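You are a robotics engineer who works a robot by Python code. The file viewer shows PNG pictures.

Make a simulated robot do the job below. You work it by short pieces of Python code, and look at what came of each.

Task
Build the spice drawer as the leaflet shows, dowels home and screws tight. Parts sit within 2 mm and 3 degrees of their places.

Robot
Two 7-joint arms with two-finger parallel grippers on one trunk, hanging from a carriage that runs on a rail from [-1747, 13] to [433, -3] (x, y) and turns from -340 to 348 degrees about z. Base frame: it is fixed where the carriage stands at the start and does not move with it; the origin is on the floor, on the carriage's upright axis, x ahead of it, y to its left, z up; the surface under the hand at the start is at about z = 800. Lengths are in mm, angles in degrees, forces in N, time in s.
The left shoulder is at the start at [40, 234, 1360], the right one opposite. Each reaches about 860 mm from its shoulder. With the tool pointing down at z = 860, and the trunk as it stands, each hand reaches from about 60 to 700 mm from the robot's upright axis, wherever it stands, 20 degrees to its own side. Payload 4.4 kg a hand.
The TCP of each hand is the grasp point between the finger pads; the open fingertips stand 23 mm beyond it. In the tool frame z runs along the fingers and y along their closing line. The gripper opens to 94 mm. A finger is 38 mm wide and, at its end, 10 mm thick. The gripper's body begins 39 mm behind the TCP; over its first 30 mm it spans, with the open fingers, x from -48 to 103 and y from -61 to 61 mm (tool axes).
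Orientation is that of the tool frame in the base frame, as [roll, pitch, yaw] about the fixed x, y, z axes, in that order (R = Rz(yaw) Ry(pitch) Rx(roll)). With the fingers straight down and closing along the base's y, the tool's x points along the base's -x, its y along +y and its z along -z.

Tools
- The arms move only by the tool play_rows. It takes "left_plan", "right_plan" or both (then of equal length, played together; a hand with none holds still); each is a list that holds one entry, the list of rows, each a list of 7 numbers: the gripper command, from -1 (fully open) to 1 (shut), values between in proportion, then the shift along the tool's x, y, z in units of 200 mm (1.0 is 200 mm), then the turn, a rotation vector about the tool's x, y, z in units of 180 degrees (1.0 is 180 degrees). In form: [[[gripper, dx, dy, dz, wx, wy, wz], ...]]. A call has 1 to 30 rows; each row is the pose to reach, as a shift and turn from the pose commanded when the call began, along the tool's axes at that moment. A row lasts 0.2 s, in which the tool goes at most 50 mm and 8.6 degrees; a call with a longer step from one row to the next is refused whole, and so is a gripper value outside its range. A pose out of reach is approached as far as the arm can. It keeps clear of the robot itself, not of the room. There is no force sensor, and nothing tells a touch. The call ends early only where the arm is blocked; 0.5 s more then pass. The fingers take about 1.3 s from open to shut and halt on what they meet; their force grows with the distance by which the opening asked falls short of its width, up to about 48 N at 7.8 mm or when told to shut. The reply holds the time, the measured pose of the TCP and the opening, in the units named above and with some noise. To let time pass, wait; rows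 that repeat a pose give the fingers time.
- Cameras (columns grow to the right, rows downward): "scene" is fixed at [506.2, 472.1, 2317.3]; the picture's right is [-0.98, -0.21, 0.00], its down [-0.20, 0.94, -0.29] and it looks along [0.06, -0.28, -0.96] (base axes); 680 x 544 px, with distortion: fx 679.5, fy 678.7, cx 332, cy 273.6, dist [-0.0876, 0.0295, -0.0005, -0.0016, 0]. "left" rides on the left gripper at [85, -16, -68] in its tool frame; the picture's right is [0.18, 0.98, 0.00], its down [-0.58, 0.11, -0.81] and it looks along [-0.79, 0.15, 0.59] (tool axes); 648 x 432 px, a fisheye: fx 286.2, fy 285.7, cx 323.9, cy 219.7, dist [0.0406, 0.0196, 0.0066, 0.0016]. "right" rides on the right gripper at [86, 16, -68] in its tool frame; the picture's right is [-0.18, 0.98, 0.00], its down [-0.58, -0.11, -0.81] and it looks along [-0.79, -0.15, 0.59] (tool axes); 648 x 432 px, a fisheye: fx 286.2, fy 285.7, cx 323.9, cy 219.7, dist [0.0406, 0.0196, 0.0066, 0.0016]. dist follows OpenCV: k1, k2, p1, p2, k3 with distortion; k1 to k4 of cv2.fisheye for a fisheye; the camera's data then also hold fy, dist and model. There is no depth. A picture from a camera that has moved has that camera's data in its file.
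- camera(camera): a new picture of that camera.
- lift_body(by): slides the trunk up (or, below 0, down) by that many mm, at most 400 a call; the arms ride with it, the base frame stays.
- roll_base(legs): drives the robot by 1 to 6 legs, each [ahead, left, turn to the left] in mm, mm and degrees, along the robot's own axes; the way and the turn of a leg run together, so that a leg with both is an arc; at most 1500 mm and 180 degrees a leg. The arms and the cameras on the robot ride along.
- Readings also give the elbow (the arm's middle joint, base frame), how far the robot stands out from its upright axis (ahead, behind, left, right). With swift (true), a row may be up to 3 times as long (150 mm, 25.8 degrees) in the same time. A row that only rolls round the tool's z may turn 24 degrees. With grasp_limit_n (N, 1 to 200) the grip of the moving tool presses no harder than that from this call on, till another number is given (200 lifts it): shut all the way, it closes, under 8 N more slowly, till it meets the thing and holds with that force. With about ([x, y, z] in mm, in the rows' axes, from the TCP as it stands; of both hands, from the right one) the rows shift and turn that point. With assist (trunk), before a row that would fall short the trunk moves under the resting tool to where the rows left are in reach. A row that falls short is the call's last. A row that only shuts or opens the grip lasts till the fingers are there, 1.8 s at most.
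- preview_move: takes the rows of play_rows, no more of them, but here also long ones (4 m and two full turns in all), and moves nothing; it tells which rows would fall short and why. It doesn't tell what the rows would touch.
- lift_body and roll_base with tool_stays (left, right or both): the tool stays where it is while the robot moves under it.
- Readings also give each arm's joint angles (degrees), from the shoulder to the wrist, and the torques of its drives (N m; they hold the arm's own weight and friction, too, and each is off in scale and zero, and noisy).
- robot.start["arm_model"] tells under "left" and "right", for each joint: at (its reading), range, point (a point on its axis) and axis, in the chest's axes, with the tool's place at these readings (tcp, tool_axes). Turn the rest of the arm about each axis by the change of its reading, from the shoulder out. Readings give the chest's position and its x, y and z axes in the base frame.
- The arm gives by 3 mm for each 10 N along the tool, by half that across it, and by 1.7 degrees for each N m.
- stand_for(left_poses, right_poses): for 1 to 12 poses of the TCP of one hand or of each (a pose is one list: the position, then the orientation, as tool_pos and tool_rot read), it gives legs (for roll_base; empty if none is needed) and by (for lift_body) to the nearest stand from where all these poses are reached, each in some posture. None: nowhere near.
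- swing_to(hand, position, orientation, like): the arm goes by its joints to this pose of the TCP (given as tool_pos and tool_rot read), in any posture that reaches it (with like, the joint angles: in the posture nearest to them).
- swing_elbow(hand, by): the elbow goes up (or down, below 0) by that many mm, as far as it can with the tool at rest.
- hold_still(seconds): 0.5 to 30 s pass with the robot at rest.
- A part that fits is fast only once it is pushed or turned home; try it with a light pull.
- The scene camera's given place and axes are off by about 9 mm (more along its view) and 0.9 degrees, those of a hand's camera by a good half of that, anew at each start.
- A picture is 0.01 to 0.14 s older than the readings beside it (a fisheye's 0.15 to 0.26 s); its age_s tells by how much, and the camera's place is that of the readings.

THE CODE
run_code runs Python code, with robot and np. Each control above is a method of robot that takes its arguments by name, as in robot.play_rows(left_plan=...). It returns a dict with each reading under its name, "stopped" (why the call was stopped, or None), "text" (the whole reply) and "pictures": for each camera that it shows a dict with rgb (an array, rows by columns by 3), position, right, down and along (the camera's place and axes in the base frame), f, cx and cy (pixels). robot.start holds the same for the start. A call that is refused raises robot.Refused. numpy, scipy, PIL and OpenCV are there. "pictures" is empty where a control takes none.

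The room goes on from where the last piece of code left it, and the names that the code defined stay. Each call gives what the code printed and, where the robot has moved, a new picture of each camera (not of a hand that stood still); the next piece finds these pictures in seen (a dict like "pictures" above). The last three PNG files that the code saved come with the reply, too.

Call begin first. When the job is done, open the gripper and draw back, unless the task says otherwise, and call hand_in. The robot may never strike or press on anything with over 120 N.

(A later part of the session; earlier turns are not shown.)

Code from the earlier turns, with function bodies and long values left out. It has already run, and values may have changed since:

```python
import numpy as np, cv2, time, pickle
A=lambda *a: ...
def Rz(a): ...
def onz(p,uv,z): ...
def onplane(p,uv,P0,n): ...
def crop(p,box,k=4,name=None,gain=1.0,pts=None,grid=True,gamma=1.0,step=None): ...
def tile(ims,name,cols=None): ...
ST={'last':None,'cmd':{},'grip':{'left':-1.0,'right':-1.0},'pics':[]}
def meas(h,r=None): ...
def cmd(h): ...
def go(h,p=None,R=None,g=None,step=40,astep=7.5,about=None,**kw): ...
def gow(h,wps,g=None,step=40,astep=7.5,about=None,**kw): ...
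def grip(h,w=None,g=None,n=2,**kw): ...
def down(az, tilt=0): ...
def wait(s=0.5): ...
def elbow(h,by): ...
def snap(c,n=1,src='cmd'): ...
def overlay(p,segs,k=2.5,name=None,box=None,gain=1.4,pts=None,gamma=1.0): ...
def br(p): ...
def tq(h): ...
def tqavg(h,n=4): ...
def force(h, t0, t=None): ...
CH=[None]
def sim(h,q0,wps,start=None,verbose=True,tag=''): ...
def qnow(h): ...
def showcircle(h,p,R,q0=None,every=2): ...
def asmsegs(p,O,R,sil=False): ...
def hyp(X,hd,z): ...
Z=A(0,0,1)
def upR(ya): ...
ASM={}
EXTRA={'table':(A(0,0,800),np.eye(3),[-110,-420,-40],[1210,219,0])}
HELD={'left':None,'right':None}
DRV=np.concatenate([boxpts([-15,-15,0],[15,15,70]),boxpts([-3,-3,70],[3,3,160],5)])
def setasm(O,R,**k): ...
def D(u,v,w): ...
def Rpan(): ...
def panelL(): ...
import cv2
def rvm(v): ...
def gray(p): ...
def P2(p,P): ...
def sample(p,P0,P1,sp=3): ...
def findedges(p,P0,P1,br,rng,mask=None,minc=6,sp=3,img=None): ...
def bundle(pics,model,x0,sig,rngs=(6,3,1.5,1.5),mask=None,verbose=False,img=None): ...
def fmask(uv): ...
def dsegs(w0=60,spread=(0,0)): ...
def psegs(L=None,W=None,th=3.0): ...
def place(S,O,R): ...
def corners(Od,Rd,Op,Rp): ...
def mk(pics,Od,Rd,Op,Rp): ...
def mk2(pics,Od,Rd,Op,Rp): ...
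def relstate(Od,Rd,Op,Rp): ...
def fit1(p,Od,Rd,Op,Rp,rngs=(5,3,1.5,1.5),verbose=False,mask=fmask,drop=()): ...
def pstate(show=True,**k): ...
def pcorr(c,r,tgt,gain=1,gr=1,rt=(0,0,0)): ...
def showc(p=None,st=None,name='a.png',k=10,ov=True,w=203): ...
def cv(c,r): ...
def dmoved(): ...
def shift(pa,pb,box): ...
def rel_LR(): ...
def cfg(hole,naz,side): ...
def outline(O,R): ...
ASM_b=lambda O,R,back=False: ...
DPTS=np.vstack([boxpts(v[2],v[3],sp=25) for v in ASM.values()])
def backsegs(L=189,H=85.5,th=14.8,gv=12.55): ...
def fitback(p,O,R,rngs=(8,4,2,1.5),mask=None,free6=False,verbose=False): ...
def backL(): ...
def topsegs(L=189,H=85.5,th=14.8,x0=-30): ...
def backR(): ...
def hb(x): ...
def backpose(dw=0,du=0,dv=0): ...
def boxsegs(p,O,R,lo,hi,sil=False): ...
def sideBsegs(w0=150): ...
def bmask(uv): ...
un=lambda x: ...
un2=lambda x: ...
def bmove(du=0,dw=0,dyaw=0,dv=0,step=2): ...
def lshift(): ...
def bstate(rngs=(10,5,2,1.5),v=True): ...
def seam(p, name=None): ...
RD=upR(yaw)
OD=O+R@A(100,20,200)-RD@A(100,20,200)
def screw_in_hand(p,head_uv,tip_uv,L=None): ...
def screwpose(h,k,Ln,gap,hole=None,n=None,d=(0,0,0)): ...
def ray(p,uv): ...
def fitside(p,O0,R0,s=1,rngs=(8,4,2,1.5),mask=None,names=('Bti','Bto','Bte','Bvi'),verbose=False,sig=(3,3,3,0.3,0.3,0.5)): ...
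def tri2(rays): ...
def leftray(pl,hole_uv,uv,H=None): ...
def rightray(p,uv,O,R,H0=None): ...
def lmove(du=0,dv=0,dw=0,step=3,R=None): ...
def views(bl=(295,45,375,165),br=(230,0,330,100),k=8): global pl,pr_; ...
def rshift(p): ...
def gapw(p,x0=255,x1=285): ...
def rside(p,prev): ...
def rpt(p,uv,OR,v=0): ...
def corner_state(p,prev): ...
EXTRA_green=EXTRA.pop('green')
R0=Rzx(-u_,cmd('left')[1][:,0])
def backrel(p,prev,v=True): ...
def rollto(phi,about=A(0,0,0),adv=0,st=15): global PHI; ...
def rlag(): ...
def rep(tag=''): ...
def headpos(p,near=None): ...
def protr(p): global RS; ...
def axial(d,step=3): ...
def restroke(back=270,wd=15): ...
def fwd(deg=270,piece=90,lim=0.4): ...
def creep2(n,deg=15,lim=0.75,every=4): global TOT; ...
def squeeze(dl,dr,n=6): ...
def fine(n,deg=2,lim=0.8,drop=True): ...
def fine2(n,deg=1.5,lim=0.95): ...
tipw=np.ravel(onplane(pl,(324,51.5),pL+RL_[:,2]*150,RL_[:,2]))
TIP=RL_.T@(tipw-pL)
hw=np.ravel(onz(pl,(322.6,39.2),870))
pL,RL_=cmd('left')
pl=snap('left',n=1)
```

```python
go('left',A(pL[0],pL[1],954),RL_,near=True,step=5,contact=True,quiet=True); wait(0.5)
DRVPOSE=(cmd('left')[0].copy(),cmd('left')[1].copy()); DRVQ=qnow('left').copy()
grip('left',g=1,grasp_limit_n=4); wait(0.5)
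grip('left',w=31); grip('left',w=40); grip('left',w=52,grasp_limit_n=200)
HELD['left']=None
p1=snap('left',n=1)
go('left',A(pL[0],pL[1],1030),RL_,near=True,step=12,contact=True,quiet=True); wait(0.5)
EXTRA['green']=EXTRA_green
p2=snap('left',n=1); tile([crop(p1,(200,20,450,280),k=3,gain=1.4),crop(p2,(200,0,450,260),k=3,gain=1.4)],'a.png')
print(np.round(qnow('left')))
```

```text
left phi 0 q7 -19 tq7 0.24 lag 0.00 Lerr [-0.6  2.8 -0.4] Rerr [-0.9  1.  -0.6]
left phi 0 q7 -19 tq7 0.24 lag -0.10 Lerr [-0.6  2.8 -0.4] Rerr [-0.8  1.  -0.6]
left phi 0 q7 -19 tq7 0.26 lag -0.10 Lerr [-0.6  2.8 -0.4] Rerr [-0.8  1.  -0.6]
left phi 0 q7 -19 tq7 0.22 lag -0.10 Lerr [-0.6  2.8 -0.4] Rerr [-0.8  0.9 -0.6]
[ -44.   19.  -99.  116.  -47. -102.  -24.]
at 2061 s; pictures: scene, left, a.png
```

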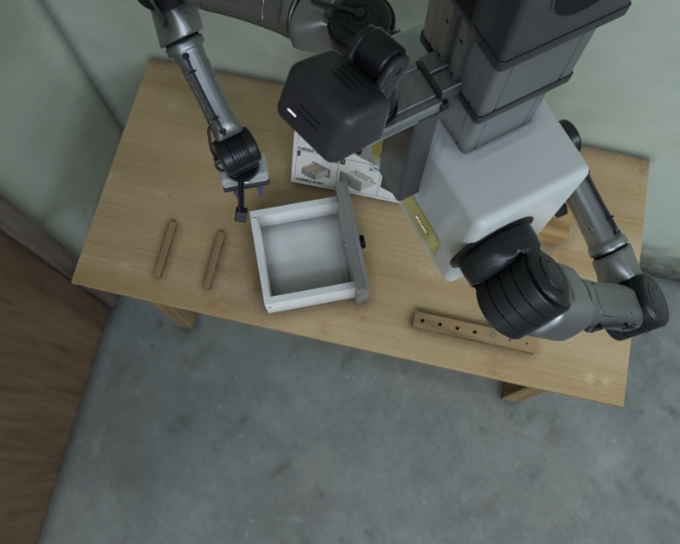

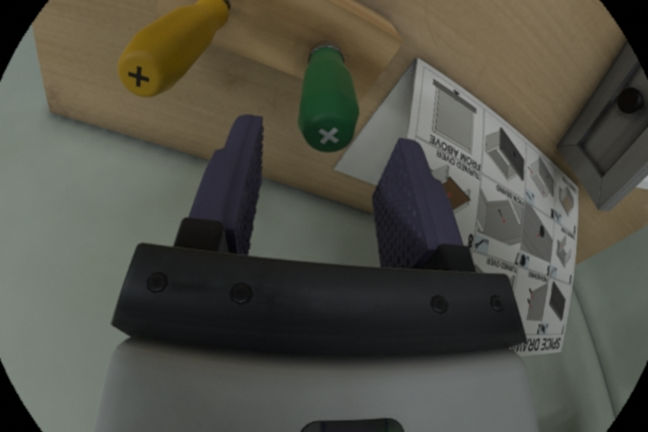

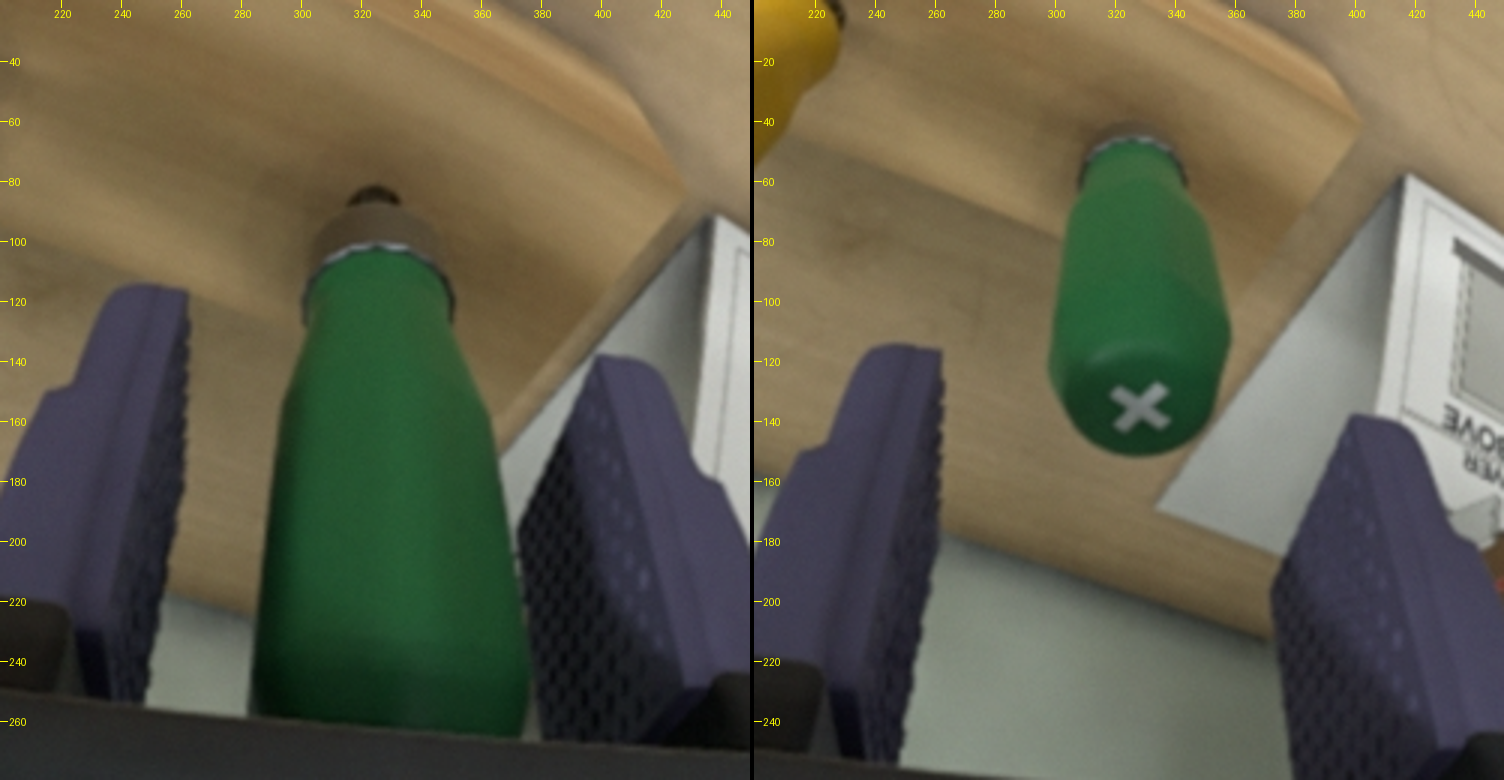

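```python
PDRV1,PDRV2=p1,p2
def status():
    for h in ('left','right'):
        p,R=cmd(h); print(h,np.round(p,1),'err',np.round(meas(h)[0]-p,1),'open',ST['last'][h+'_opening'],'q',np.round(qnow(h)).astype(int).tolist(),'elb',np.round(ST['last'][h+'_elbow']))
    print({k:v for k,v in ST['last'].items() if 'base' in k or k=='chest_pos' or k=='robot_pos'})
status()
print(list(ST['last'].keys()))
WL=[(A(215,-45,1020),down(108,10)),(A(130,120,960),down(155,20)),(A(190,260,975),down(175,20))]
r=sim('left',qnow('left'),WL)
```

```text
left [ 244.2 -157.9 1030. ] err [ 0.4 -0.3  2.9] open 52.2 q [-44, 19, -99, 116, -47, -102, -24] elb [  54.  106. 1152.]
right [821.6 -38.6 990. ] err [-0.2 -1.   1. ] open 36.2 q [83, 56, -138, 130, 45, -55, -162] elb [ 974. -245. 1357.]
{}
['stopped', 'text', 'time', 'left_tool_pos', 'left_tool_rot', 'left_opening', 'left_joint angles', 'left_joint torques', 'left_elbow', 'right_tool_pos', 'right_tool_rot', 'right_opening', 'right_joint angles', 'right_joint torques', 'right_elbow', 'trunk travel left (down, up)', 'robot x, y, heading', 'stands out', 'chest position', 'chest axes', 'pictures']
 left [ 215.  -45. 1020.] q [-37, 41, -98, 134, -39, -86, -19] elb [  26.  255. 1170.] clr 171 body/leaflet e 0 mg 10
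 left [130. 120. 960.] q [-38, 72, -87, 125, -62, -49, 60] elb [  20.  409. 1293.] clr 174 cam/table e 0 mg 10
 left [190. 260. 975.] q [-30, 87, -78, 133, -52, -42, 81] elb [  58.  476. 1365.] clr 179 cam/table e 0 mg 11
at 2061 s; pictures: none, as the robot has not moved
```

```python
def status():
    for h in ('left','right'):
        p,R=cmd(h); print(h,np.round(p,1),'err',np.round(meas(h)[0]-p,1),'open',ST['last'][h+'_opening'],'q',np.round(qnow(h)).astype(int).tolist(),'elb',np.round(ST['last'][h+'_elbow']))
    print(ST['last']['robot x, y, heading'],ST['last']['chest position'])
gow('left',WL,quiet=True); status()
O1,R1=cfg((540,140),113,-1); print(O1,R1)
print(np.round(down(113),2))
for yaw0 in (113.4,-66.6):
    print('grip az',yaw0)
    showcircle('right',D(0,49,-13.25),down(yaw0))
    print(' end'); showcircle('right',O1+R1@A(0,49,-13.25),down(yaw0+180))
```

```text
left [190. 260. 975.] err [-1.1 -0.5  1.7] open 52.2 q [-32, 88, -76, 134, -51, -42, 80] elb [  56.  475. 1367.]
right [821.6 -38.6 990. ] err [-0.3 -1.3  0.9] open 36.2 q [83, 56, -138, 130, 45, -55, -162] elb [ 974. -245. 1357.]
[430.6, -2.7, 40.0] [429.2, -3.7, 1408.9]
[760.41 114.17 862.7 ] [[ 0.39  0.   -0.92]
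 [-0.92  0.   -0.39]
 [ 0.    1.    0.  ]]
[[-0.39  0.92  0.  ]
 [ 0.92  0.39  0.  ]
 [ 0.    0.   -1.  ]]
grip az 113.4
   [62, 10, -145, 127, 28, -70, -110] [ 882.    9. 1210.] 137 body/table mg 2
   [54, 19, -135, 127, 26, -76, -122] [ 889.  -57. 1178.] 137 body/table mg 12
   [43, 27, -122, 127, 24, -83, -136] [ 876. -127. 1145.] 133 elbow/leaflet mg 17
   [30, 32, -108, 127, 20, -87, -148] [ 846. -188. 1117.] 60 elbow/leaflet mg 17
   [17, 34, -93, 127, 15, -91, -160] [ 803. -238. 1096.] -8 elbow/leaflet mg 12
   [6, 34, -81, 127, 11, -94, -170] [ 760. -272. 1084.] -54 elbow/leaflet mg 2
 end
   [82, 16, -145, 108, -126, 41, -141] [ 940.    5. 1330.] 137 body/table mg 2
   [73, 25, -132, 108, -127, 52, -152] [ 950.  -53. 1288.] 137 body/table mg 15
   [62, 32, -117, 108, -130, 62, -161] [ 943. -103. 1242.] 137 body/table mg 11
   [51, 35, -101, 108, -133, 71, -170] [ 921. -144. 1198.] 137 body/table mg 2
grip az -66.6
   [61, 11, -144, 127, -152, 71, -112] [ 884.   -1. 1205.] 116 cam/leaflet mg 3
   [51, 21, -132, 127, -154, 78, -126] [ 888.  -76. 1169.] 116 cam/leaflet mg 10
   [40, 29, -119, 127, -157, 84, -139] [ 869. -144. 1137.] 114 elbow/leaflet mg 7
   [27, 33, -104, 127, -161, 89, -151] [ 836. -202. 1111.] 42 elbow/leaflet mg 3
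 end
   [82, 16, -145, 108, 54, -41, -141] [ 940.    5. 1330.] 137 body/table mg 2
   [75, 23, -135, 108, 54, -50, -150] [ 950.  -41. 1297.] 137 body/table mg 12
   [65, 30, -120, 108, 51, -60, -159] [ 946.  -93. 1252.] 137 body/table mg 13
   [53, 34, -104, 108, 48, -70, -168] [ 927. -136. 1207.] 137 body/table mg 4
at 2064 s; pictures: scene, left
```

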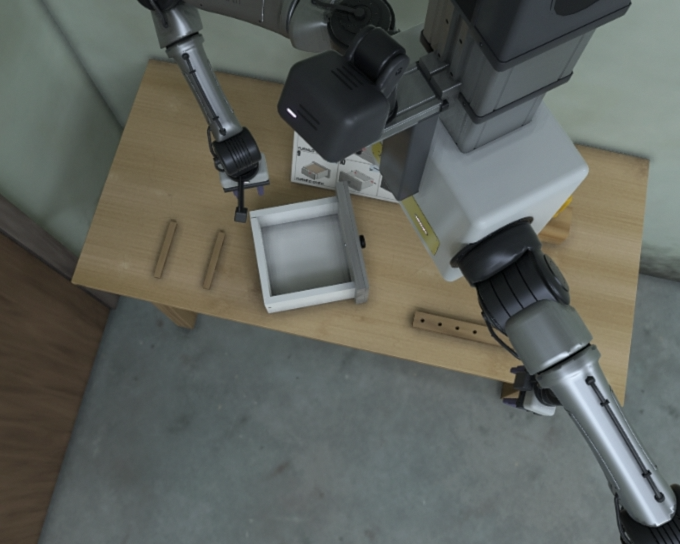

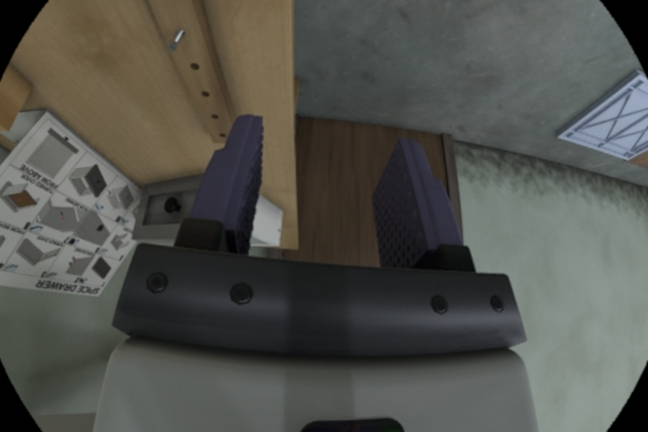

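```python
Rg=down(113.4); pg=D(0,49,-13.25)
r=sim('right',qnow('right'),[(pg+Z*70,Rg),(pg,Rg),(pg+Z*20,Rg)])
C0=D(0,0,100); C1=O1+R1@A(0,0,100); print(C0,C1)
def carry(n=8,dz=18):
    W=[]
    for i in range(1,n+1):
        s=i/n; Q=Rz(-180.4*s); C=C0+(C1-C0)*s
        W.append((C+Q@(pg-C0)+Z*dz,Q@Rg))
    return W
print(type(r), r if not isinstance(r,tuple) else len(r))
```

```text
right [585.   4. 982.] q [54, 23, -127, 138, 30, -87, -124] elb [ 900.  -72. 1185.] clr 130 elbow/wall e 0 mg 5
 right [585.   4. 912.] q [50, 22, -131, 127, 26, -79, -127] elb [ 886.  -83. 1165.] clr 137 body/table e 0 mg 11
 right [585.   4. 932.] q [51, 23, -130, 130, 27, -81, -126] elb [ 891.  -81. 1171.] clr 157 body/table e 0 mg 14
[688.93  49.37 862.7 ] [668.36  75.1  862.7 ]
<class 'numpy.ndarray'> [  51.21   22.6  -129.83  130.     26.71  -81.23 -126.47]
at 2064 s; pictures: none, as the robot has not moved
```

```python
q1=r.copy()
grip('right',w=50)
go('right',pg+Z*60,Rg,quiet=True); wait(0.5)
pr_=snap('right',n=2); ps=snap('scene',n=2)
S=asmsegs(pr_,OD,RD)
overlay(pr_,S,k=2,name='a.png')
print(np.shape(DPTS),np.round(np.min(DPTS,0)),np.round(np.max(DPTS,0)))
status()
```

```text
right phi 0 q7 80 tq7 0.22 lag -0.00 Lerr [-0.4  1.6 -1.7] Rerr [-0.9  0.9 -0.6]
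(412, 3) [-126.  -63.  -44.] [126.  63. 200.]
left [190. 260. 975.] err [-1.3 -1.   1.6] open 52.2 q [-32, 87, -76, 133, -51, -42, 80] elb [  54.  475. 1365.]
right [585.    4.4 971.7] err [-0.5  1.6  1.7] open 50.1 q [52, 24, -126, 136, 29, -87, -127] elb [ 897.  -86. 1178.]
[430.6, -2.7, 40.0] [428.7, -4.1, 1411.2]
at 2067 s; pictures: scene, right, a.png
```

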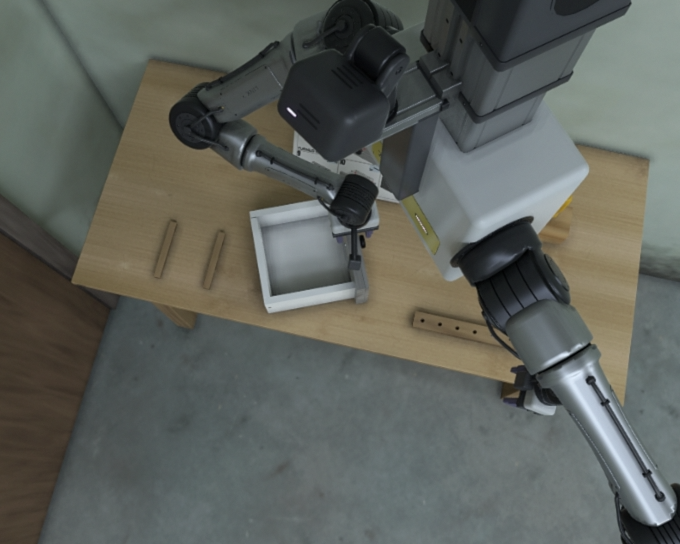

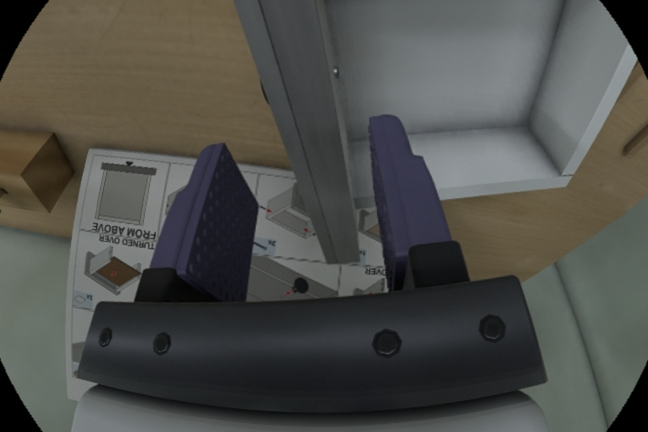

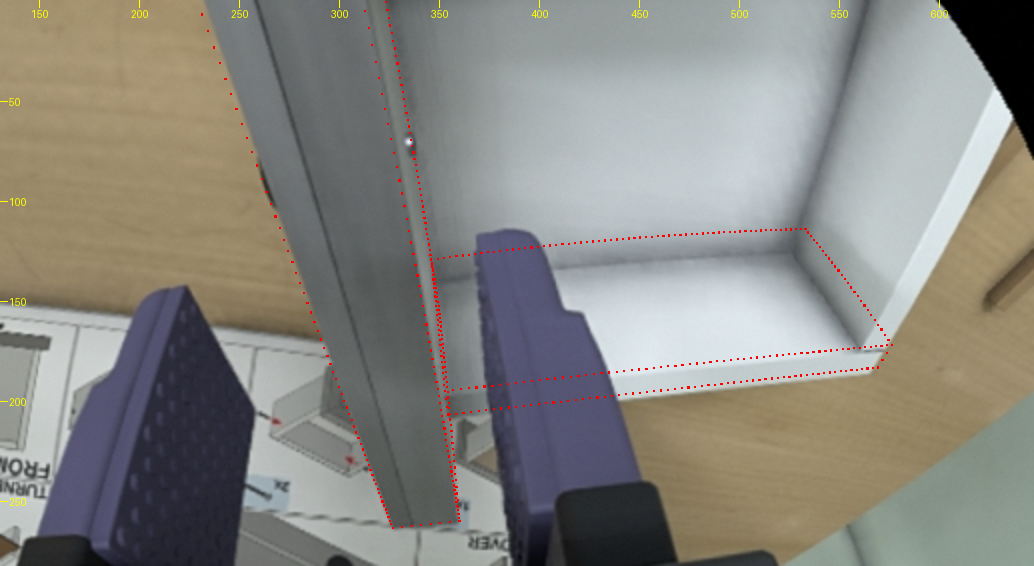

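```python
Rg=down(112.7); pg=D(0,49,-13.0)
go('right',pg-Z*1,Rg,near=True,step=12,contact=True,quiet=True); wait(0.5)
grip('right',g=1,grasp_limit_n=8); wait(0.5); print(ST['last']['right_opening'])
grip('right',g=1,grasp_limit_n=200); wait(0.5); status()
t0R=tqavg('right')
pR,RR=cmd('right')
HELD['right']=(np.array(DPTS)@RD.T+OD-pR)@RR
ASM_old=dict(ASM); ASM.clear()
pg=pR.copy(); Rg=RR.copy()
def carry(n=8,dz=18):
    W=[]
    for i in range(1,n+1):
        s=i/n; Q=Rz(-179.5*s); C=C0+(C1-C0)*s
        W.append((C+Q@(pg-C0)+Z*dz,Q@Rg))
    return W
r=sim('right',qnow('right'),[(pg+Z*18,Rg)]+carry())
```

```text
right phi 0 q7 80 tq7 0.22 lag -0.00 Lerr [-0.4  1.6 -1.7] Rerr [ 1.   0.9 -1. ]
27.2
right phi 0 q7 80 tq7 0.21 lag -0.00 Lerr [-0.4  1.6 -1.6] Rerr [ 1.1  0.9 -1. ]
left [190. 260. 975.] err [-1.3 -0.9  1.6] open 52.2 q [-32, 87, -76, 133, -51, -42, 80] elb [  54.  475. 1365.]
right [585.2   4.5 910.7] err [-1.2  0.6  0.9] open 26.9 q [48, 23, -129, 126, 25, -79, -128] elb [ 882.  -94. 1162.]
[430.6, -2.7, 40.0] [428.7, -4.0, 1411.2]
 right [585.   5. 929.] q [49, 24, -128, 129, 26, -81, -128] elb [ 888.  -92. 1167.] clr 154 body/table e 0 mg 15
 right [573.  51. 929.] q [44, 21, -118, 124, 30, -85, -113] elb [ 865.  -87. 1144.] clr 154 body/table e 0 mg 17
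 right [579.  97. 929.] q [41, 19, -108, 119, 33, -88, -99] elb [ 848.  -84. 1130.] clr 147 elbow/leaflet e 0 mg 22
 right [600. 137. 929.] q [38, 19, -99, 114, 35, -89, -85] elb [ 838.  -85. 1121.] clr 139 elbow/leaflet e 0 mg 26
 right [633. 166. 929.] q [36, 19, -91, 110, 36, -90, -72] elb [ 833.  -92. 1116.] clr 129 elbow/leaflet e 0 mg 25
 right [674. 178. 929.] q [33, 21, -83, 107, 36, -91, -58] elb [ 832. -107. 1112.] clr 115 elbow/leaflet e 0 mg 24
 right [714. 174. 929.] q [30, 24, -75, 106, 35, -91, -44] elb [ 831. -131. 1109.] clr 94 elbow/leaflet e 0 mg 24
 right [749. 154. 929.] q [26, 27, -68, 107, 34, -92, -29] elb [ 828. -163. 1105.] clr 65 elbow/leaflet e 0 mg 23
 right [772. 121. 929.] q [20, 31, -60, 110, 33, -93, -12] elb [ 819. -203. 1102.] clr 29 elbow/leaflet e 0 mg 22
at 2075 s; pictures: scene, right
```

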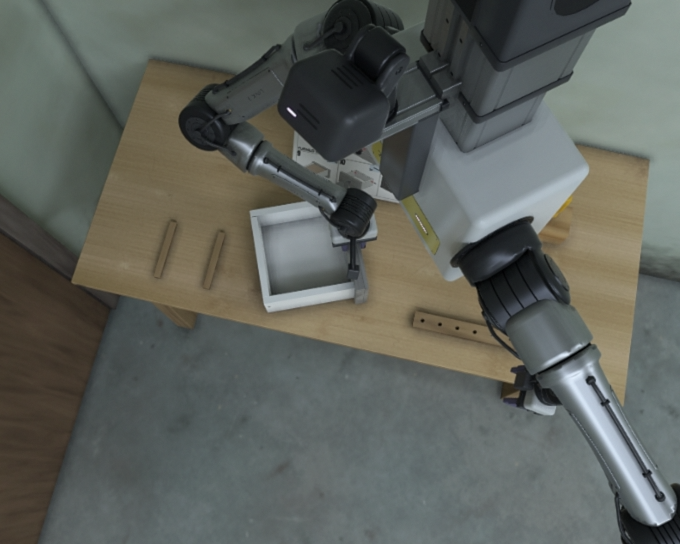

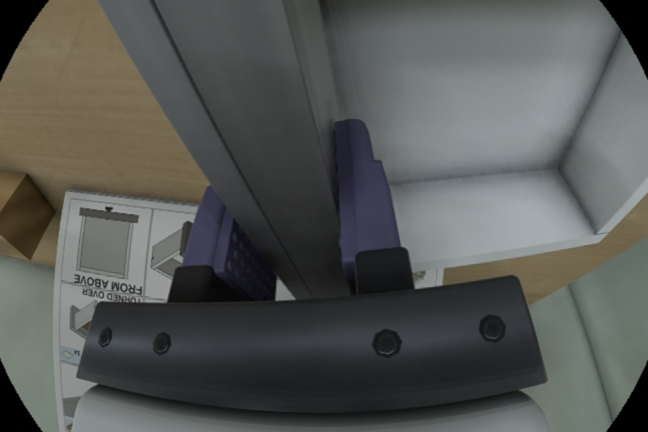

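```python
pa=snap('right',n=1)
go('right',pg+Z*18,Rg,near=True,step=4,contact=True,quiet=True); wait(0.8)
pb=snap('right',n=1); status(); print(np.round(force('right',t0R),1))
print(shift(pa,pb,(540,150,620,250)))
pR,RR=meas('right'); print(np.round(np.degrees(cv2.Rodrigues(RR@Rg.T)[0].ravel()),2))
```

```text
left [190. 260. 975.] err [ 1.3 -0.4  0.8] open 52.2 q [-32, 87, -76, 133, -51, -42, 80] elb [  54.  475. 1365.]
right [585.2   4.5 928.7] err [-1.2  0.9  2.4] open 26.9 q [50, 24, -128, 129, 26, -81, -128] elb [ 888.  -91. 1168.]
[430.6, -2.7, 40.0] [428.4, -4.1, 1411.2]
[-4.9 -2.3 12.4  1.1 -2.1 -0. ]
(np.float64(-0.73), np.float64(-0.32), 0.99)
[-0.05  0.63  0.1 ]
at 2078 s; pictures: scene, right
```

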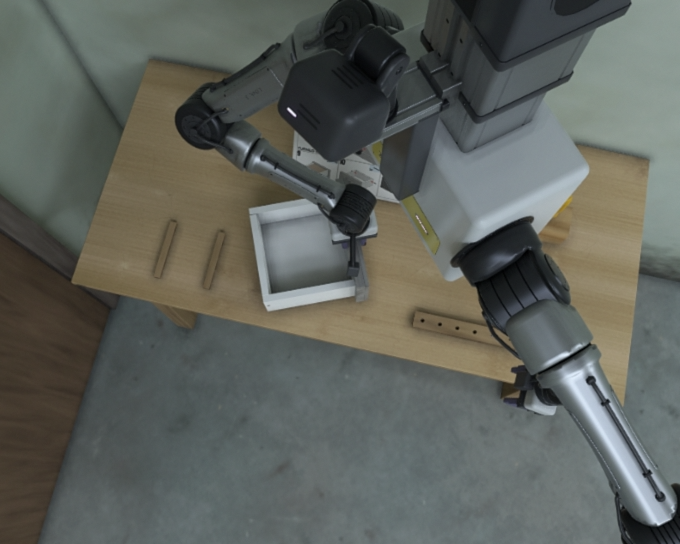

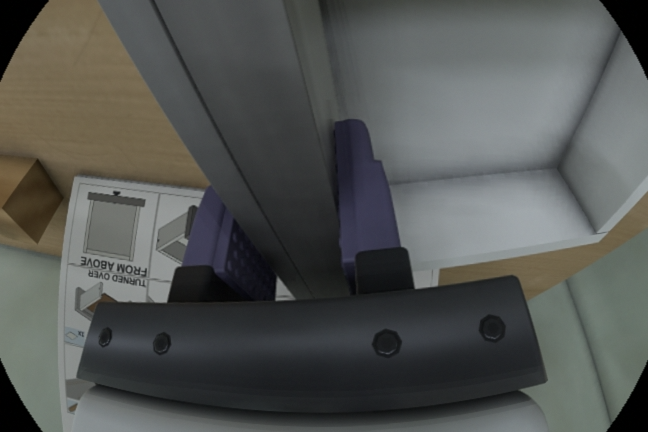

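```python
WC=carry()
gow('right',WC[:4],step=20,astep=4,quiet=True); wait(0.5); status()
elbow('right',90); status()
r=sim('right',qnow('right'),WC[4:])
```

```text
left [190. 260. 975.] err [ 1.3 -0.5  0.8] open 52.2 q [-32, 87, -76, 133, -51, -42, 80] elb [  55.  474. 1367.]
right [633.3 165.8 928.7] err [1.1 3.  1.4] open 26.9 q [35, 19, -89, 110, 35, -91, -73] elb [ 826.  -91. 1114.]
[430.6, -2.7, 40.0] [428.7, -4.0, 1410.9]
right phi 0 q7 80 tq7 0.23 lag -0.00 Lerr [-1.   0.8  1. ] Rerr [2.2 1.4 2.2]
  elbow [828.7, -91.3, 1111.6] None
left [190. 260. 975.] err [ 1.3 -0.5  0.8] open 52.2 q [-32, 87, -76, 133, -51, -42, 80] elb [  55.  474. 1367.]
right [633.3 165.8 928.7] err [1.2 2.9 1.4] open 26.9 q [35, 19, -90, 110, 35, -90, -73] elb [ 829.  -91. 1112.]
[430.6, -2.7, 40.0] [428.7, -4.0, 1410.9]
 right [674. 178. 929.] q [33, 21, -82, 107, 35, -91, -59] elb [ 828. -109. 1109.] clr 110 elbow/leaflet e 0 mg 24
 right [714. 174. 929.] q [30, 23, -74, 106, 35, -92, -45] elb [ 827. -133. 1105.] clr 89 elbow/leaflet e 0 mg 23
 right [749. 154. 929.] q [25, 27, -66, 107, 34, -93, -29] elb [ 824. -165. 1102.] clr 61 elbow/leaflet e 0 mg 22
 right [772. 121. 929.] q [19, 30, -59, 110, 32, -93, -13] elb [ 814. -203. 1098.] clr 24 elbow/leaflet e 0 mg 22
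at 2086 s; pictures: scene, right
```

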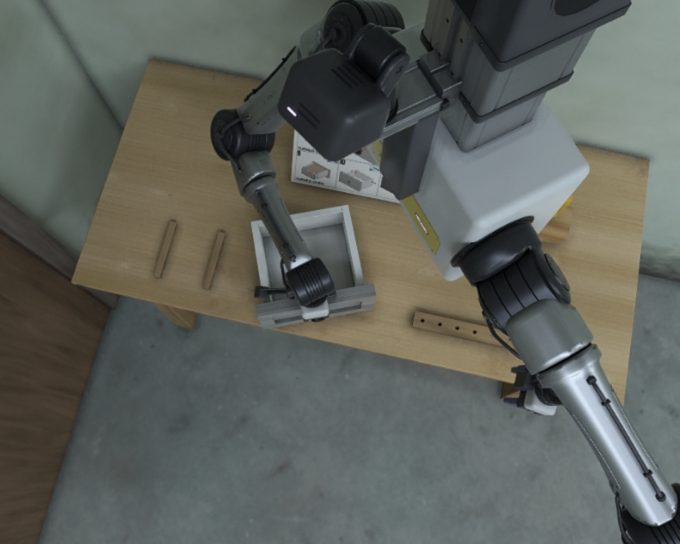

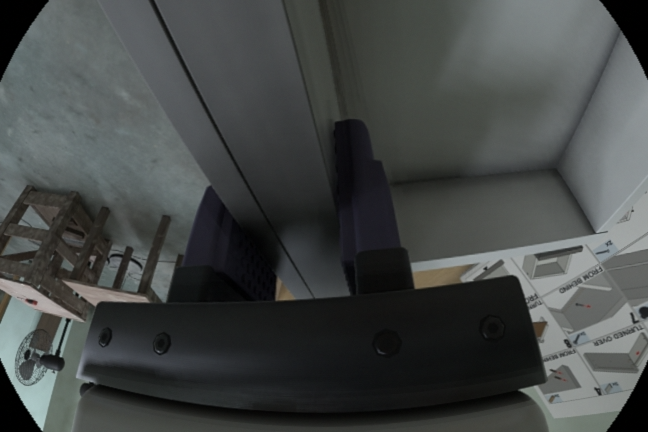

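```python
print(ST['last']['text'][:600])
showcircle('right',*cmd('right'),q0=qnow('right'),every=1)
print('end'); showcircle('right',*WC[-1],q0=r,every=1)
```

```text
time: 2086.0
left_tool_pos: [191.3, 259.5, 975.8]
left_tool_rot: [179.9, 20.0, 175.0]
left_opening: 52.2
left_joint angles: [-31.9, 87.1, -76.0, 133.2, -51.1, -41.7, 80.0]
left_joint torques: [-4.21, 12.88, -0.11, 5.68, -0.41, -0.13, 0.23]
left_elbow: [55.3, 473.7, 1366.7]
right_tool_pos: [634.5, 168.7, 930.1]
right_tool_rot: [-179.8, 0.1, 23.0]
right_opening: 26.9
right_joint angles: [35.1, 19.0, -89.6, 109.6, 35.2, -90.5, -72.9]
right_joint torques: [12.0, -6.36, 5.1, 10.02, 0.44, -0.89, -0.22]
right_elbow: [828.7, -91.3, 1111.6]
trunk travel left (down, up): [-549.0, 221.0]
robot x, y, head
   [82, -7, -145, 110, 55, -45, -28] [ 848.  122. 1334.] 154 body/table mg 2
   [79, -3, -141, 110, 55, -49, -32] [ 862.  105. 1317.] 154 body/table mg 6
   [75, 2, -136, 110, 54, -55, -37] [ 877.   78. 1291.] 154 body/table mg 11
   [70, 6, -130, 110, 53, -61, -42] [ 886.   50. 1263.] 154 body/table mg 17
   [65, 10, -124, 110, 50, -67, -47] [ 889.   23. 1236.] 154 body/table mg 23
   [59, 13, -117, 110, 48, -72, -52] [ 887.   -4. 1208.] 154 body/table mg 30
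   [53, 16, -110, 110, 45, -78, -57] [ 879.  -30. 1182.] 154 body/table mg 34
   [47, 18, -104, 110, 42, -82, -62] [ 867.  -53. 1157.] 154 body/table mg 33
   [41, 19, -97, 110, 39, -87, -68] [ 850.  -75. 1134.] 154 body/table mg 28
   [35, 19, -90, 110, 35, -91, -73] [ 830.  -95. 1113.] 124 elbow/leaflet mg 24
   [29, 19, -83, 110, 31, -94, -78] [ 806. -112. 1094.] 94 elbow/leaflet mg 21
   [23, 18, -76, 110, 27, -97, -84] [ 779. -127. 1077.] 69 elbow/leaflet mg 18
   [17, 16, -70, 110, 22, -100, -90] [ 750. -139. 1063.] 51 elbow/leaflet mg 15
   [12, 14, -63, 110, 17, -102, -96] [ 718. -148. 1051.] 37 elbow/leaflet mg 13
   [7, 11, -57, 110, 12, -104, -103] [ 684. -154. 1043.] 28 elbow/leaflet mg 11
   [2, 7, -52, 110, 6, -105, -109] [ 649. -156. 1037.] 23 elbow/leaflet mg 10
   [-3, 4, -46, 110, 1, -105, -116] [ 614. -156. 1035.] 22 elbow/leaflet mg 10
   [-7, -1, -41, 110, -5, -105, -123] [ 578. -152. 1036.] 27 elbow/leaflet mg 10
   [-11, -5, -36, 110, -11, -104, -130] [ 542. -144. 1041.] 36 elbow/leaflet mg 11
   [-14, -11, -32, 110, -17, -102, -137] [ 508. -133. 1050.] 50 elbow/leaflet mg 12
   [-17, -16, -27, 110, -22, -100, -144] [ 475. -119. 1062.] 68 elbow/leaflet mg 7
   [-20, -21, -23, 110, -26, -97, -150] [ 448. -103. 1076.] 89 elbow/leaflet mg 2
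end
   [84, 16, -145, 110, 55, -42, 40] [ 942.    6. 1345.] 154 body/table mg 2
   [82, 18, -142, 110, 55, -44, 37] [ 946.   -7. 1336.] 154 body/table mg 5
   [78, 23, -136, 110, 55, -50, 32] [ 952.  -36. 1314.] 154 body/table mg 11
   [73, 27, -129, 110, 54, -55, 27] [ 953.  -63. 1291.] 154 body/table mg 18
   [68, 30, -121, 110, 52, -61, 22] [ 950.  -89. 1267.] 154 body/table mg 26
   [62, 33, -114, 110, 51, -65, 18] [ 943. -111. 1244.] 154 body/table mg 33
   [56, 35, -106, 110, 49, -70, 14] [ 933. -132. 1221.] 154 body/table mg 34
   [50, 36, -98, 110, 47, -74, 10] [ 920. -150. 1199.] 154 body/table mg 34
   [43, 36, -90, 110, 44, -79, 6] [ 904. -165. 1177.] 138 elbow/leaflet mg 34
   [37, 36, -82, 110, 42, -83, 1] [ 885. -179. 1156.] 108 elbow/leaflet mg 32
   [31, 35, -74, 110, 39, -86, -3] [ 864. -190. 1136.] 78 elbow/leaflet mg 29
   [25, 33, -66, 110, 36, -90, -8] [ 840. -198. 1117.] 50 elbow/leaflet mg 25
   [19, 30, -59, 110, 32, -93, -13] [ 814. -203. 1098.] 24 elbow/leaflet mg 22
   [14, 27, -52, 110, 28, -96, -18] [ 785. -206. 1082.] 4 elbow/leaflet mg 19
   [10, 23, -45, 110, 24, -99, -24] [ 754. -205. 1067.] -5 elbow/leaflet mg 16
   [5, 19, -39, 110, 19, -102, -30] [ 722. -200. 1055.] -7 elbow/leaflet mg 13
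   [2, 14, -33, 110, 13, -103, -37] [ 688. -192. 1045.] -4 elbow/leaflet mg 12
   [-1, 9, -27, 110, 8, -105, -44] [ 655. -180. 1039.] 3 elbow/leaflet mg 10
   [-4, 4, -22, 110, 2, -105, -50] [ 623. -165. 1035.] 15 elbow/leaflet mg 10
   [-6, -2, -17, 110, -3, -105, -58] [ 592. -147. 1036.] 31 elbow/leaflet mg 10
   [-7, -8, -12, 110, -9, -104, -65] [ 562. -125. 1040.] 52 elbow/leaflet mg 11
   [-8, -14, -7, 110, -15, -103, -71] [ 535. -101. 1047.] 76 elbow/leaflet mg 9
   [-9, -20, -2, 110, -20, -101, -78] [ 511.  -74. 1058.] 105 elbow/leaflet mg 3
at 2086 s; pictures: none, as the robot has not moved
```

```python
print(ST['last']['text'][600:])
gow('right',WC[4:5],step=20,astep=4,quiet=True); wait(0.5)
try:
    rr=elbow('right',50)
except Exception as e: print(e)
print(ST['last']['text'][:200],ST['last']['text'][600:]); status()
```

```text
ing: [430.6, -2.7, 40.0]
stands out: [375.0, 132.0, 678.0, 382.0]
chest position: [428.7, -4.0, 1410.9]
chest axes: [[0.7657, 0.6432, -0.0003], [-0.6432, 0.7657, 0.0001], [0.0003, 0.0001, 1.0]]
right phi 0 q7 80 tq7 0.26 lag 0.00 Lerr [-0.6  1.7 -1. ] Rerr [ 1.6  0.6 -0.3]
  elbow [874.2, -76.6, 1153.9] None
time: 2089.5
left_tool_pos: [189.3, 259.0, 976.7]
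left_tool_rot: [179.9, 19.9, 175.0]
left_opening: 52.2
left_joint angles: [-32.0, 87.2, -76.0, 133.2, -51.1, -41.7, 80.0]
left_joint torques: [-4.51,  ng: [430.5, -2.7, 40.0]
stands out: [387.0, 132.0, 679.0, 398.0]
chest position: [428.3, -3.9, 1410.7]
chest axes: [[0.7657, 0.6432, -0.0005], [-0.6432, 0.7657, 0.0004], [0.0007, 0.0, 1.0]]
left [190. 260. 975.] err [-0.7 -1.   1.7] open 52.2 q [-32, 87, -76, 133, -51, -42, 80] elb [  55.  474. 1367.]
right [673.7 178.4 928.7] err [-0.9  1.4  0.6] open 26.9 q [45, 21, -96, 107, 43, -83, -49] elb [ 874.  -77. 1154.]
[430.5, -2.7, 40.0] [428.3, -3.9, 1410.7]
at 2089 s; pictures: scene, right
```

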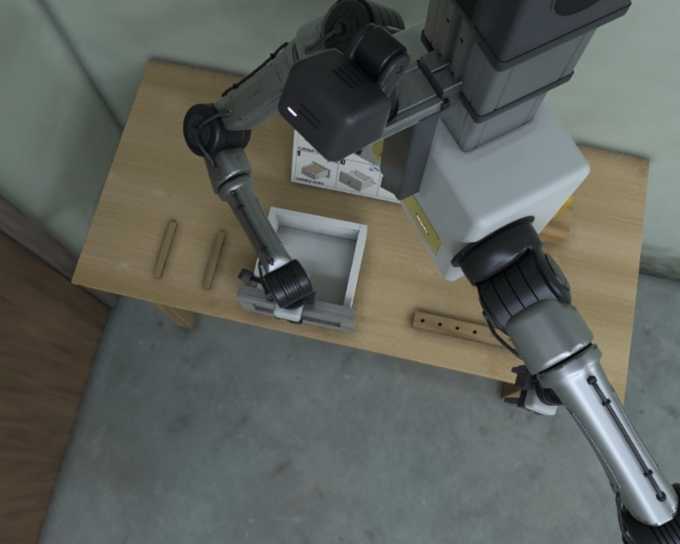

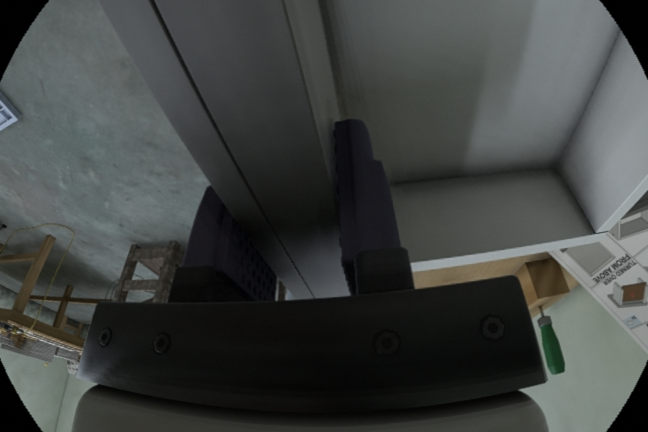

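```python
r=sim('right',qnow('right'),WC[5:]); qend=r.copy()
Hh=HELD['right']; HELD['right']=None; setasm(O1,R1,back=True,bottom=True)
n1=-R1[:,0]; HA=O1+R1@A(-109.9,-12.65,192.8); print(n1,HA)
pH=O1+R1@A(-63.5,14.5,192.7); RH=down(113,-25)
for X in (240,300):
    hyp(X,40,1342); print('X',X,'right holder')
    showcircle('right',pH,RH,q0=np.array([74,51,-138,120,39,-49,-159.]),every=2)
    HELD['left']=DRV
    for phi in (-35,235):
        print(' left phi',phi); showcircle('left',HA+n1*150,R0@Rz(phi),q0=np.array([18,21,-38,58,-57,87,100-phi*0.93]),every=3)
    HELD['left']=None
CH[0]=None; HELD['right']=Hh; ASM.clear()
```

```text
right [714. 174. 929.] q [42, 25, -90, 106, 43, -84, -34] elb [ 875. -105. 1150.] clr 152 elbow/leaflet e 0 mg 31
 right [749. 154. 929.] q [39, 30, -84, 107, 42, -84, -18] elb [ 877. -142. 1148.] clr 124 elbow/leaflet e 0 mg 31
 right [772. 121. 929.] q [34, 35, -78, 110, 40, -84, -1] elb [ 874. -185. 1146.] clr 92 elbow/leaflet e 0 mg 31
[-0.39  0.92 -0.  ] [540.   140.   850.05]
X 240 right holder
   [80, 30, -145, 120, 11, -33, -115] [ 781.  -85. 1257.] 97 body/table mg 2
   [73, 37, -135, 120, 20, -36, -132] [ 780. -130. 1229.] 97 body/table mg 12
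   [64, 43, -122, 120, 28, -40, -147] [ 769. -173. 1197.] 96 elbow/leaflet mg 24
   [52, 46, -108, 120, 33, -45, -160] [ 749. -212. 1164.] 46 elbow/leaflet mg 12
   [41, 48, -94, 120, 36, -50, -170] [ 725. -239. 1135.] 6 elbow/leaflet mg 2
 left phi -35
   [62, 17, -145, 68, 41, 70, 94] [ 297.  473. 1151.] 79 cam/table mg 2
   [54, 25, -125, 68, 20, 64, 105] [ 245.  480. 1123.] 79 cam/table mg 22
   [44, 29, -103, 68, -2, 62, 118] [ 199.  469. 1090.] 79 cam/table mg 44
   [32, 29, -80, 68, -24, 65, 131] [ 163.  440. 1055.] 79 cam/table mg 41
   [21, 25, -57, 68, -45, 72, 142] [ 140.  395. 1021.] 79 cam/table mg 30
   [12, 17, -34, 68, -65, 83, 150] [137. 335. 991.] 79 cam/table mg 22
   [6, 5, -12, 68, -86, 97, 153] [159. 269. 974.] 79 cam/table mg 18
   [6, -8, 10, 68, -106, 112, 152] [205. 212. 976.] 79 cam/table mg 3
 left phi 235
   [58, 22, -133, 68, 28, 66, -170] [ 266.  479. 1135.] 76 body/table mg 2
   [50, 27, -115, 68, 10, 62, -159] [ 224.  477. 1109.] 76 body/table mg 13
   [39, 30, -93, 68, -12, 63, -146] [ 182.  458. 1075.] 76 body/table mg 26
   [27, 28, -70, 68, -33, 67, -134] [ 151.  422. 1040.] 76 body/table mg 38
   [16, 22, -47, 68, -54, 76, -124] [ 136.  370. 1007.] 76 body/table mg 39
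   [9, 12, -24, 68, -74, 89, -118] [144. 306. 982.] 76 body/table mg 26
   [6, -1, -2, 68, -95, 104, -117] [177. 241. 973.] 76 body/table mg 11
X 300 right holder
   [76, 24, -144, 124, 7, -43, -109] [ 824.  -50. 1230.] 97 body/table mg 3
   [68, 32, -133, 124, 15, -45, -125] [ 825. -105. 1197.] 97 body/table mg 14
   [58, 38, -120, 124, 20, -49, -140] [ 813. -155. 1162.] 93 elbow/leaflet mg 20
   [46, 42, -106, 124, 24, -53, -154] [ 789. -199. 1128.] 33 elbow/leaflet mg 18
   [33, 43, -91, 124, 27, -58, -165] [ 755. -235. 1096.] -17 elbow/leaflet mg 7
 left phi -35
   [62, 24, -145, 76, 37, 67, 89] [ 318.  496. 1154.] 79 cam/table mg 2
   [52, 32, -124, 76, 16, 61, 102] [ 258.  499. 1127.] 79 cam/table mg 23
   [40, 37, -102, 76, -5, 60, 116] [ 208.  483. 1095.] 79 cam/table mg 45
   [27, 37, -79, 76, -25, 63, 129] [ 169.  451. 1062.] 79 cam/table mg 43
   [15, 32, -56, 76, -45, 71, 140] [ 143.  402. 1027.] 79 cam/table mg 32
   [5, 23, -33, 76, -64, 83, 149] [138. 337. 994.] 79 cam/table mg 23
   [-1, 10, -11, 76, -82, 98, 154] [162. 263. 972.] 79 cam/table mg 17
   [-1, -3, 8, 76, -100, 113, 153] [209. 203. 967.] 79 cam/table mg 2
 left phi 235
   [54, 32, -127, 76, 18, 62, -170] [ 265.  500. 1130.] 76 body/table mg 2
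   [43, 36, -107, 76, -1, 60, -157] [ 217.  487. 1102.] 76 body/table mg 15
   [30, 37, -84, 76, -21, 62, -144] [ 176.  458. 1068.] 76 body/table mg 28
   [17, 34, -60, 76, -41, 69, -132] [ 147.  413. 1034.] 76 body/table mg 40
   [6, 25, -37, 76, -60, 80, -123] [ 137.  351. 1000.] 76 body/table mg 35
   [0, 13, -15, 76, -78, 95, -117] [154. 278. 975.] 76 body/table mg 20
   [-1, -1, 6, 76, -98, 111, -116] [202. 210. 967.] 76 body/table mg 4
at 2089 s; pictures: none, as the robot has not moved
```

```python
off=A(8,-10,0)
W2=[(w[0]+off*(i+1)/3,w[1]) for i,w in enumerate(WC[5:])]
gow('right',W2,step=20,astep=4,quiet=True); wait(0.5); status()
pR,RR=cmd('right')
for dz in (-10,-14,-16,-18):
    go('right',pR+Z*dz,RR,near=True,step=3,contact=True,quiet=True); wait(0.5); print(dz,np.round(meas('right')[0]-cmd('right')[0],1),np.round(tq('right'),2))
```

```text
left [190. 260. 975.] err [ 0.9 -1.5  2.3] open 52.2 q [-32, 87, -76, 133, -51, -42, 80] elb [  55.  474. 1367.]
right [779.7 110.9 928.7] err [2.5 0.5 0.8] open 26.9 q [34, 37, -78, 110, 41, -84, -2] elb [ 877. -195. 1152.]
[430.6, -2.7, 40.0] [428.7, -4.0, 1411.0]
-10 [-0.4  1.1  0.5] [13.48 -0.7   6.87  9.68  1.23 -0.19 -0.25]
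-14 [-0.6  0.7 -0.6] [13.43 -0.94  6.47 10.01  1.26 -0.22 -0.33]
-16 [0.2 1.1 0.4] [12.62 -1.79  6.87  9.75  1.28 -0.2  -0.3 ]
-18 [0.7 0.3 0.2] [12.86 -0.77  6.1   9.39  1.5  -0.39 -0.29]
at 2100 s; pictures: scene, right
```

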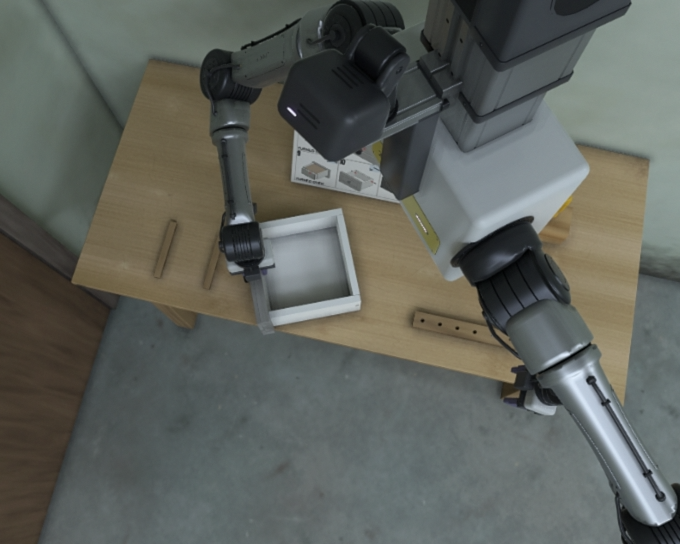

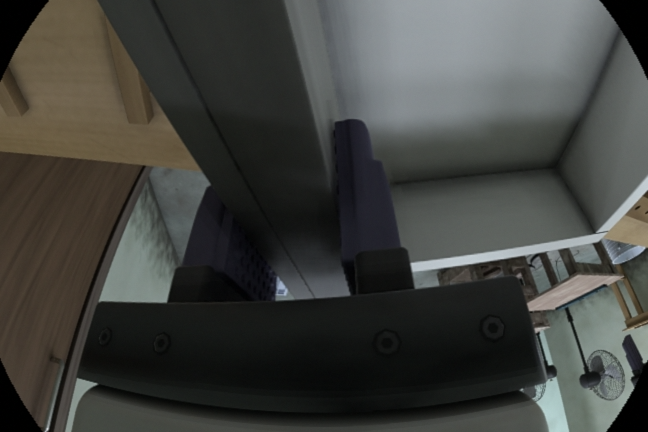

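```python
for dz in (-19.5,-21,-22.5):
    go('right',pR+Z*dz,RR,near=True,step=3,contact=True,quiet=True); wait(0.5); t=tq('right'); print(dz,np.round(meas('right')[0]-cmd('right')[0],1),np.round(t,2))
    if t[3]<7.8: break
```

```text
-19.5 [0.7 0.5 1.7] [12.09 -0.43  5.83  8.32  1.1  -0.29 -0.27]
-21 [0.7 0.5 3.2] [ 9.65  0.59  4.38  6.28  1.47 -0.07 -0.36]
at 2102 s; pictures: scene
```

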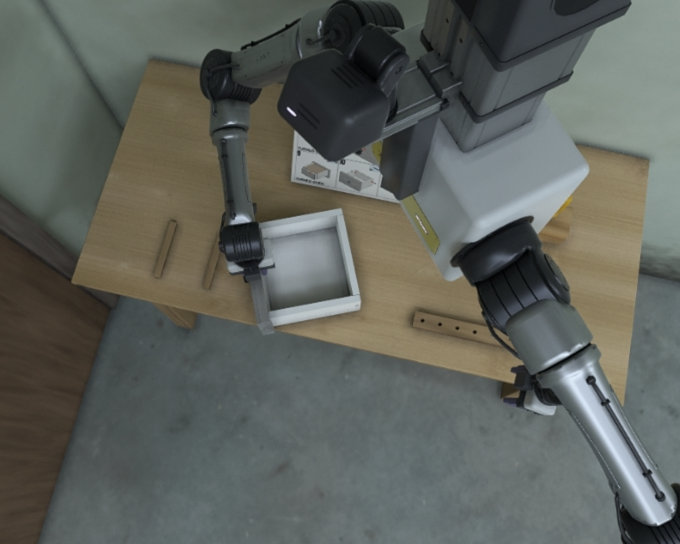

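```python
grip('right',g=1,grasp_limit_n=4); wait(0.5)
grip('right',w=31); grip('right',w=40); grip('right',w=50,grasp_limit_n=200)
HELD['right']=None
pR,RR=cmd('right')
OD_B,RD_B=OD.copy(),RD.copy()
RD=upR(203.2); a_=RD[:,2].copy(); u_=RD[:,0].copy()
OD=A(pR[0],pR[1],862.7)+a_*13.0
setasm(OD,RD,back=True,bottom=True)
go('right',pR+Z*63,RR,near=True,step=15,contact=True,quiet=True); wait(0.5)
pr_=snap('right',n=2); overlay(pr_,asmsegs(pr_,OD,RD),k=2,name='a.png')
print(OD,u_,a_); status()
```

```text
right phi 0 q7 80 tq7 0.24 lag 0.00 Lerr [-0.7  0.5  0.7] Rerr [0.2 3.2 0.7]
right phi 0 q7 80 tq7 0.27 lag 0.00 Lerr [-0.6  0.6  0.4] Rerr [ 1.9  0.9 -0.3]
right phi 0 q7 80 tq7 0.27 lag 0.00 Lerr [-0.6  0.6  0.4] Rerr [ 1.9  0.8 -0.3]
right phi 0 q7 80 tq7 0.29 lag 0.00 Lerr [-0.6  0.7  0.4] Rerr [ 1.9  0.8 -0.3]
[767.74 105.73 862.7 ] [ 0.39 -0.92  0.  ] [-0.92 -0.39  0.  ]
left [190. 260. 975.] err [ 0.6 -0.4  0.7] open 52.2 q [-32, 87, -76, 133, -51, -42, 80] elb [  55.  474. 1367.]
right [779.7 110.9 970.7] err [-0.9  1.6 -0.4] open 50.6 q [37, 38, -77, 117, 44, -88, 1] elb [ 891. -194. 1164.]
[430.6, -2.7, 40.0] [429.0, -4.5, 1410.7]
at 2108 s; pictures: scene, right, a.png
```

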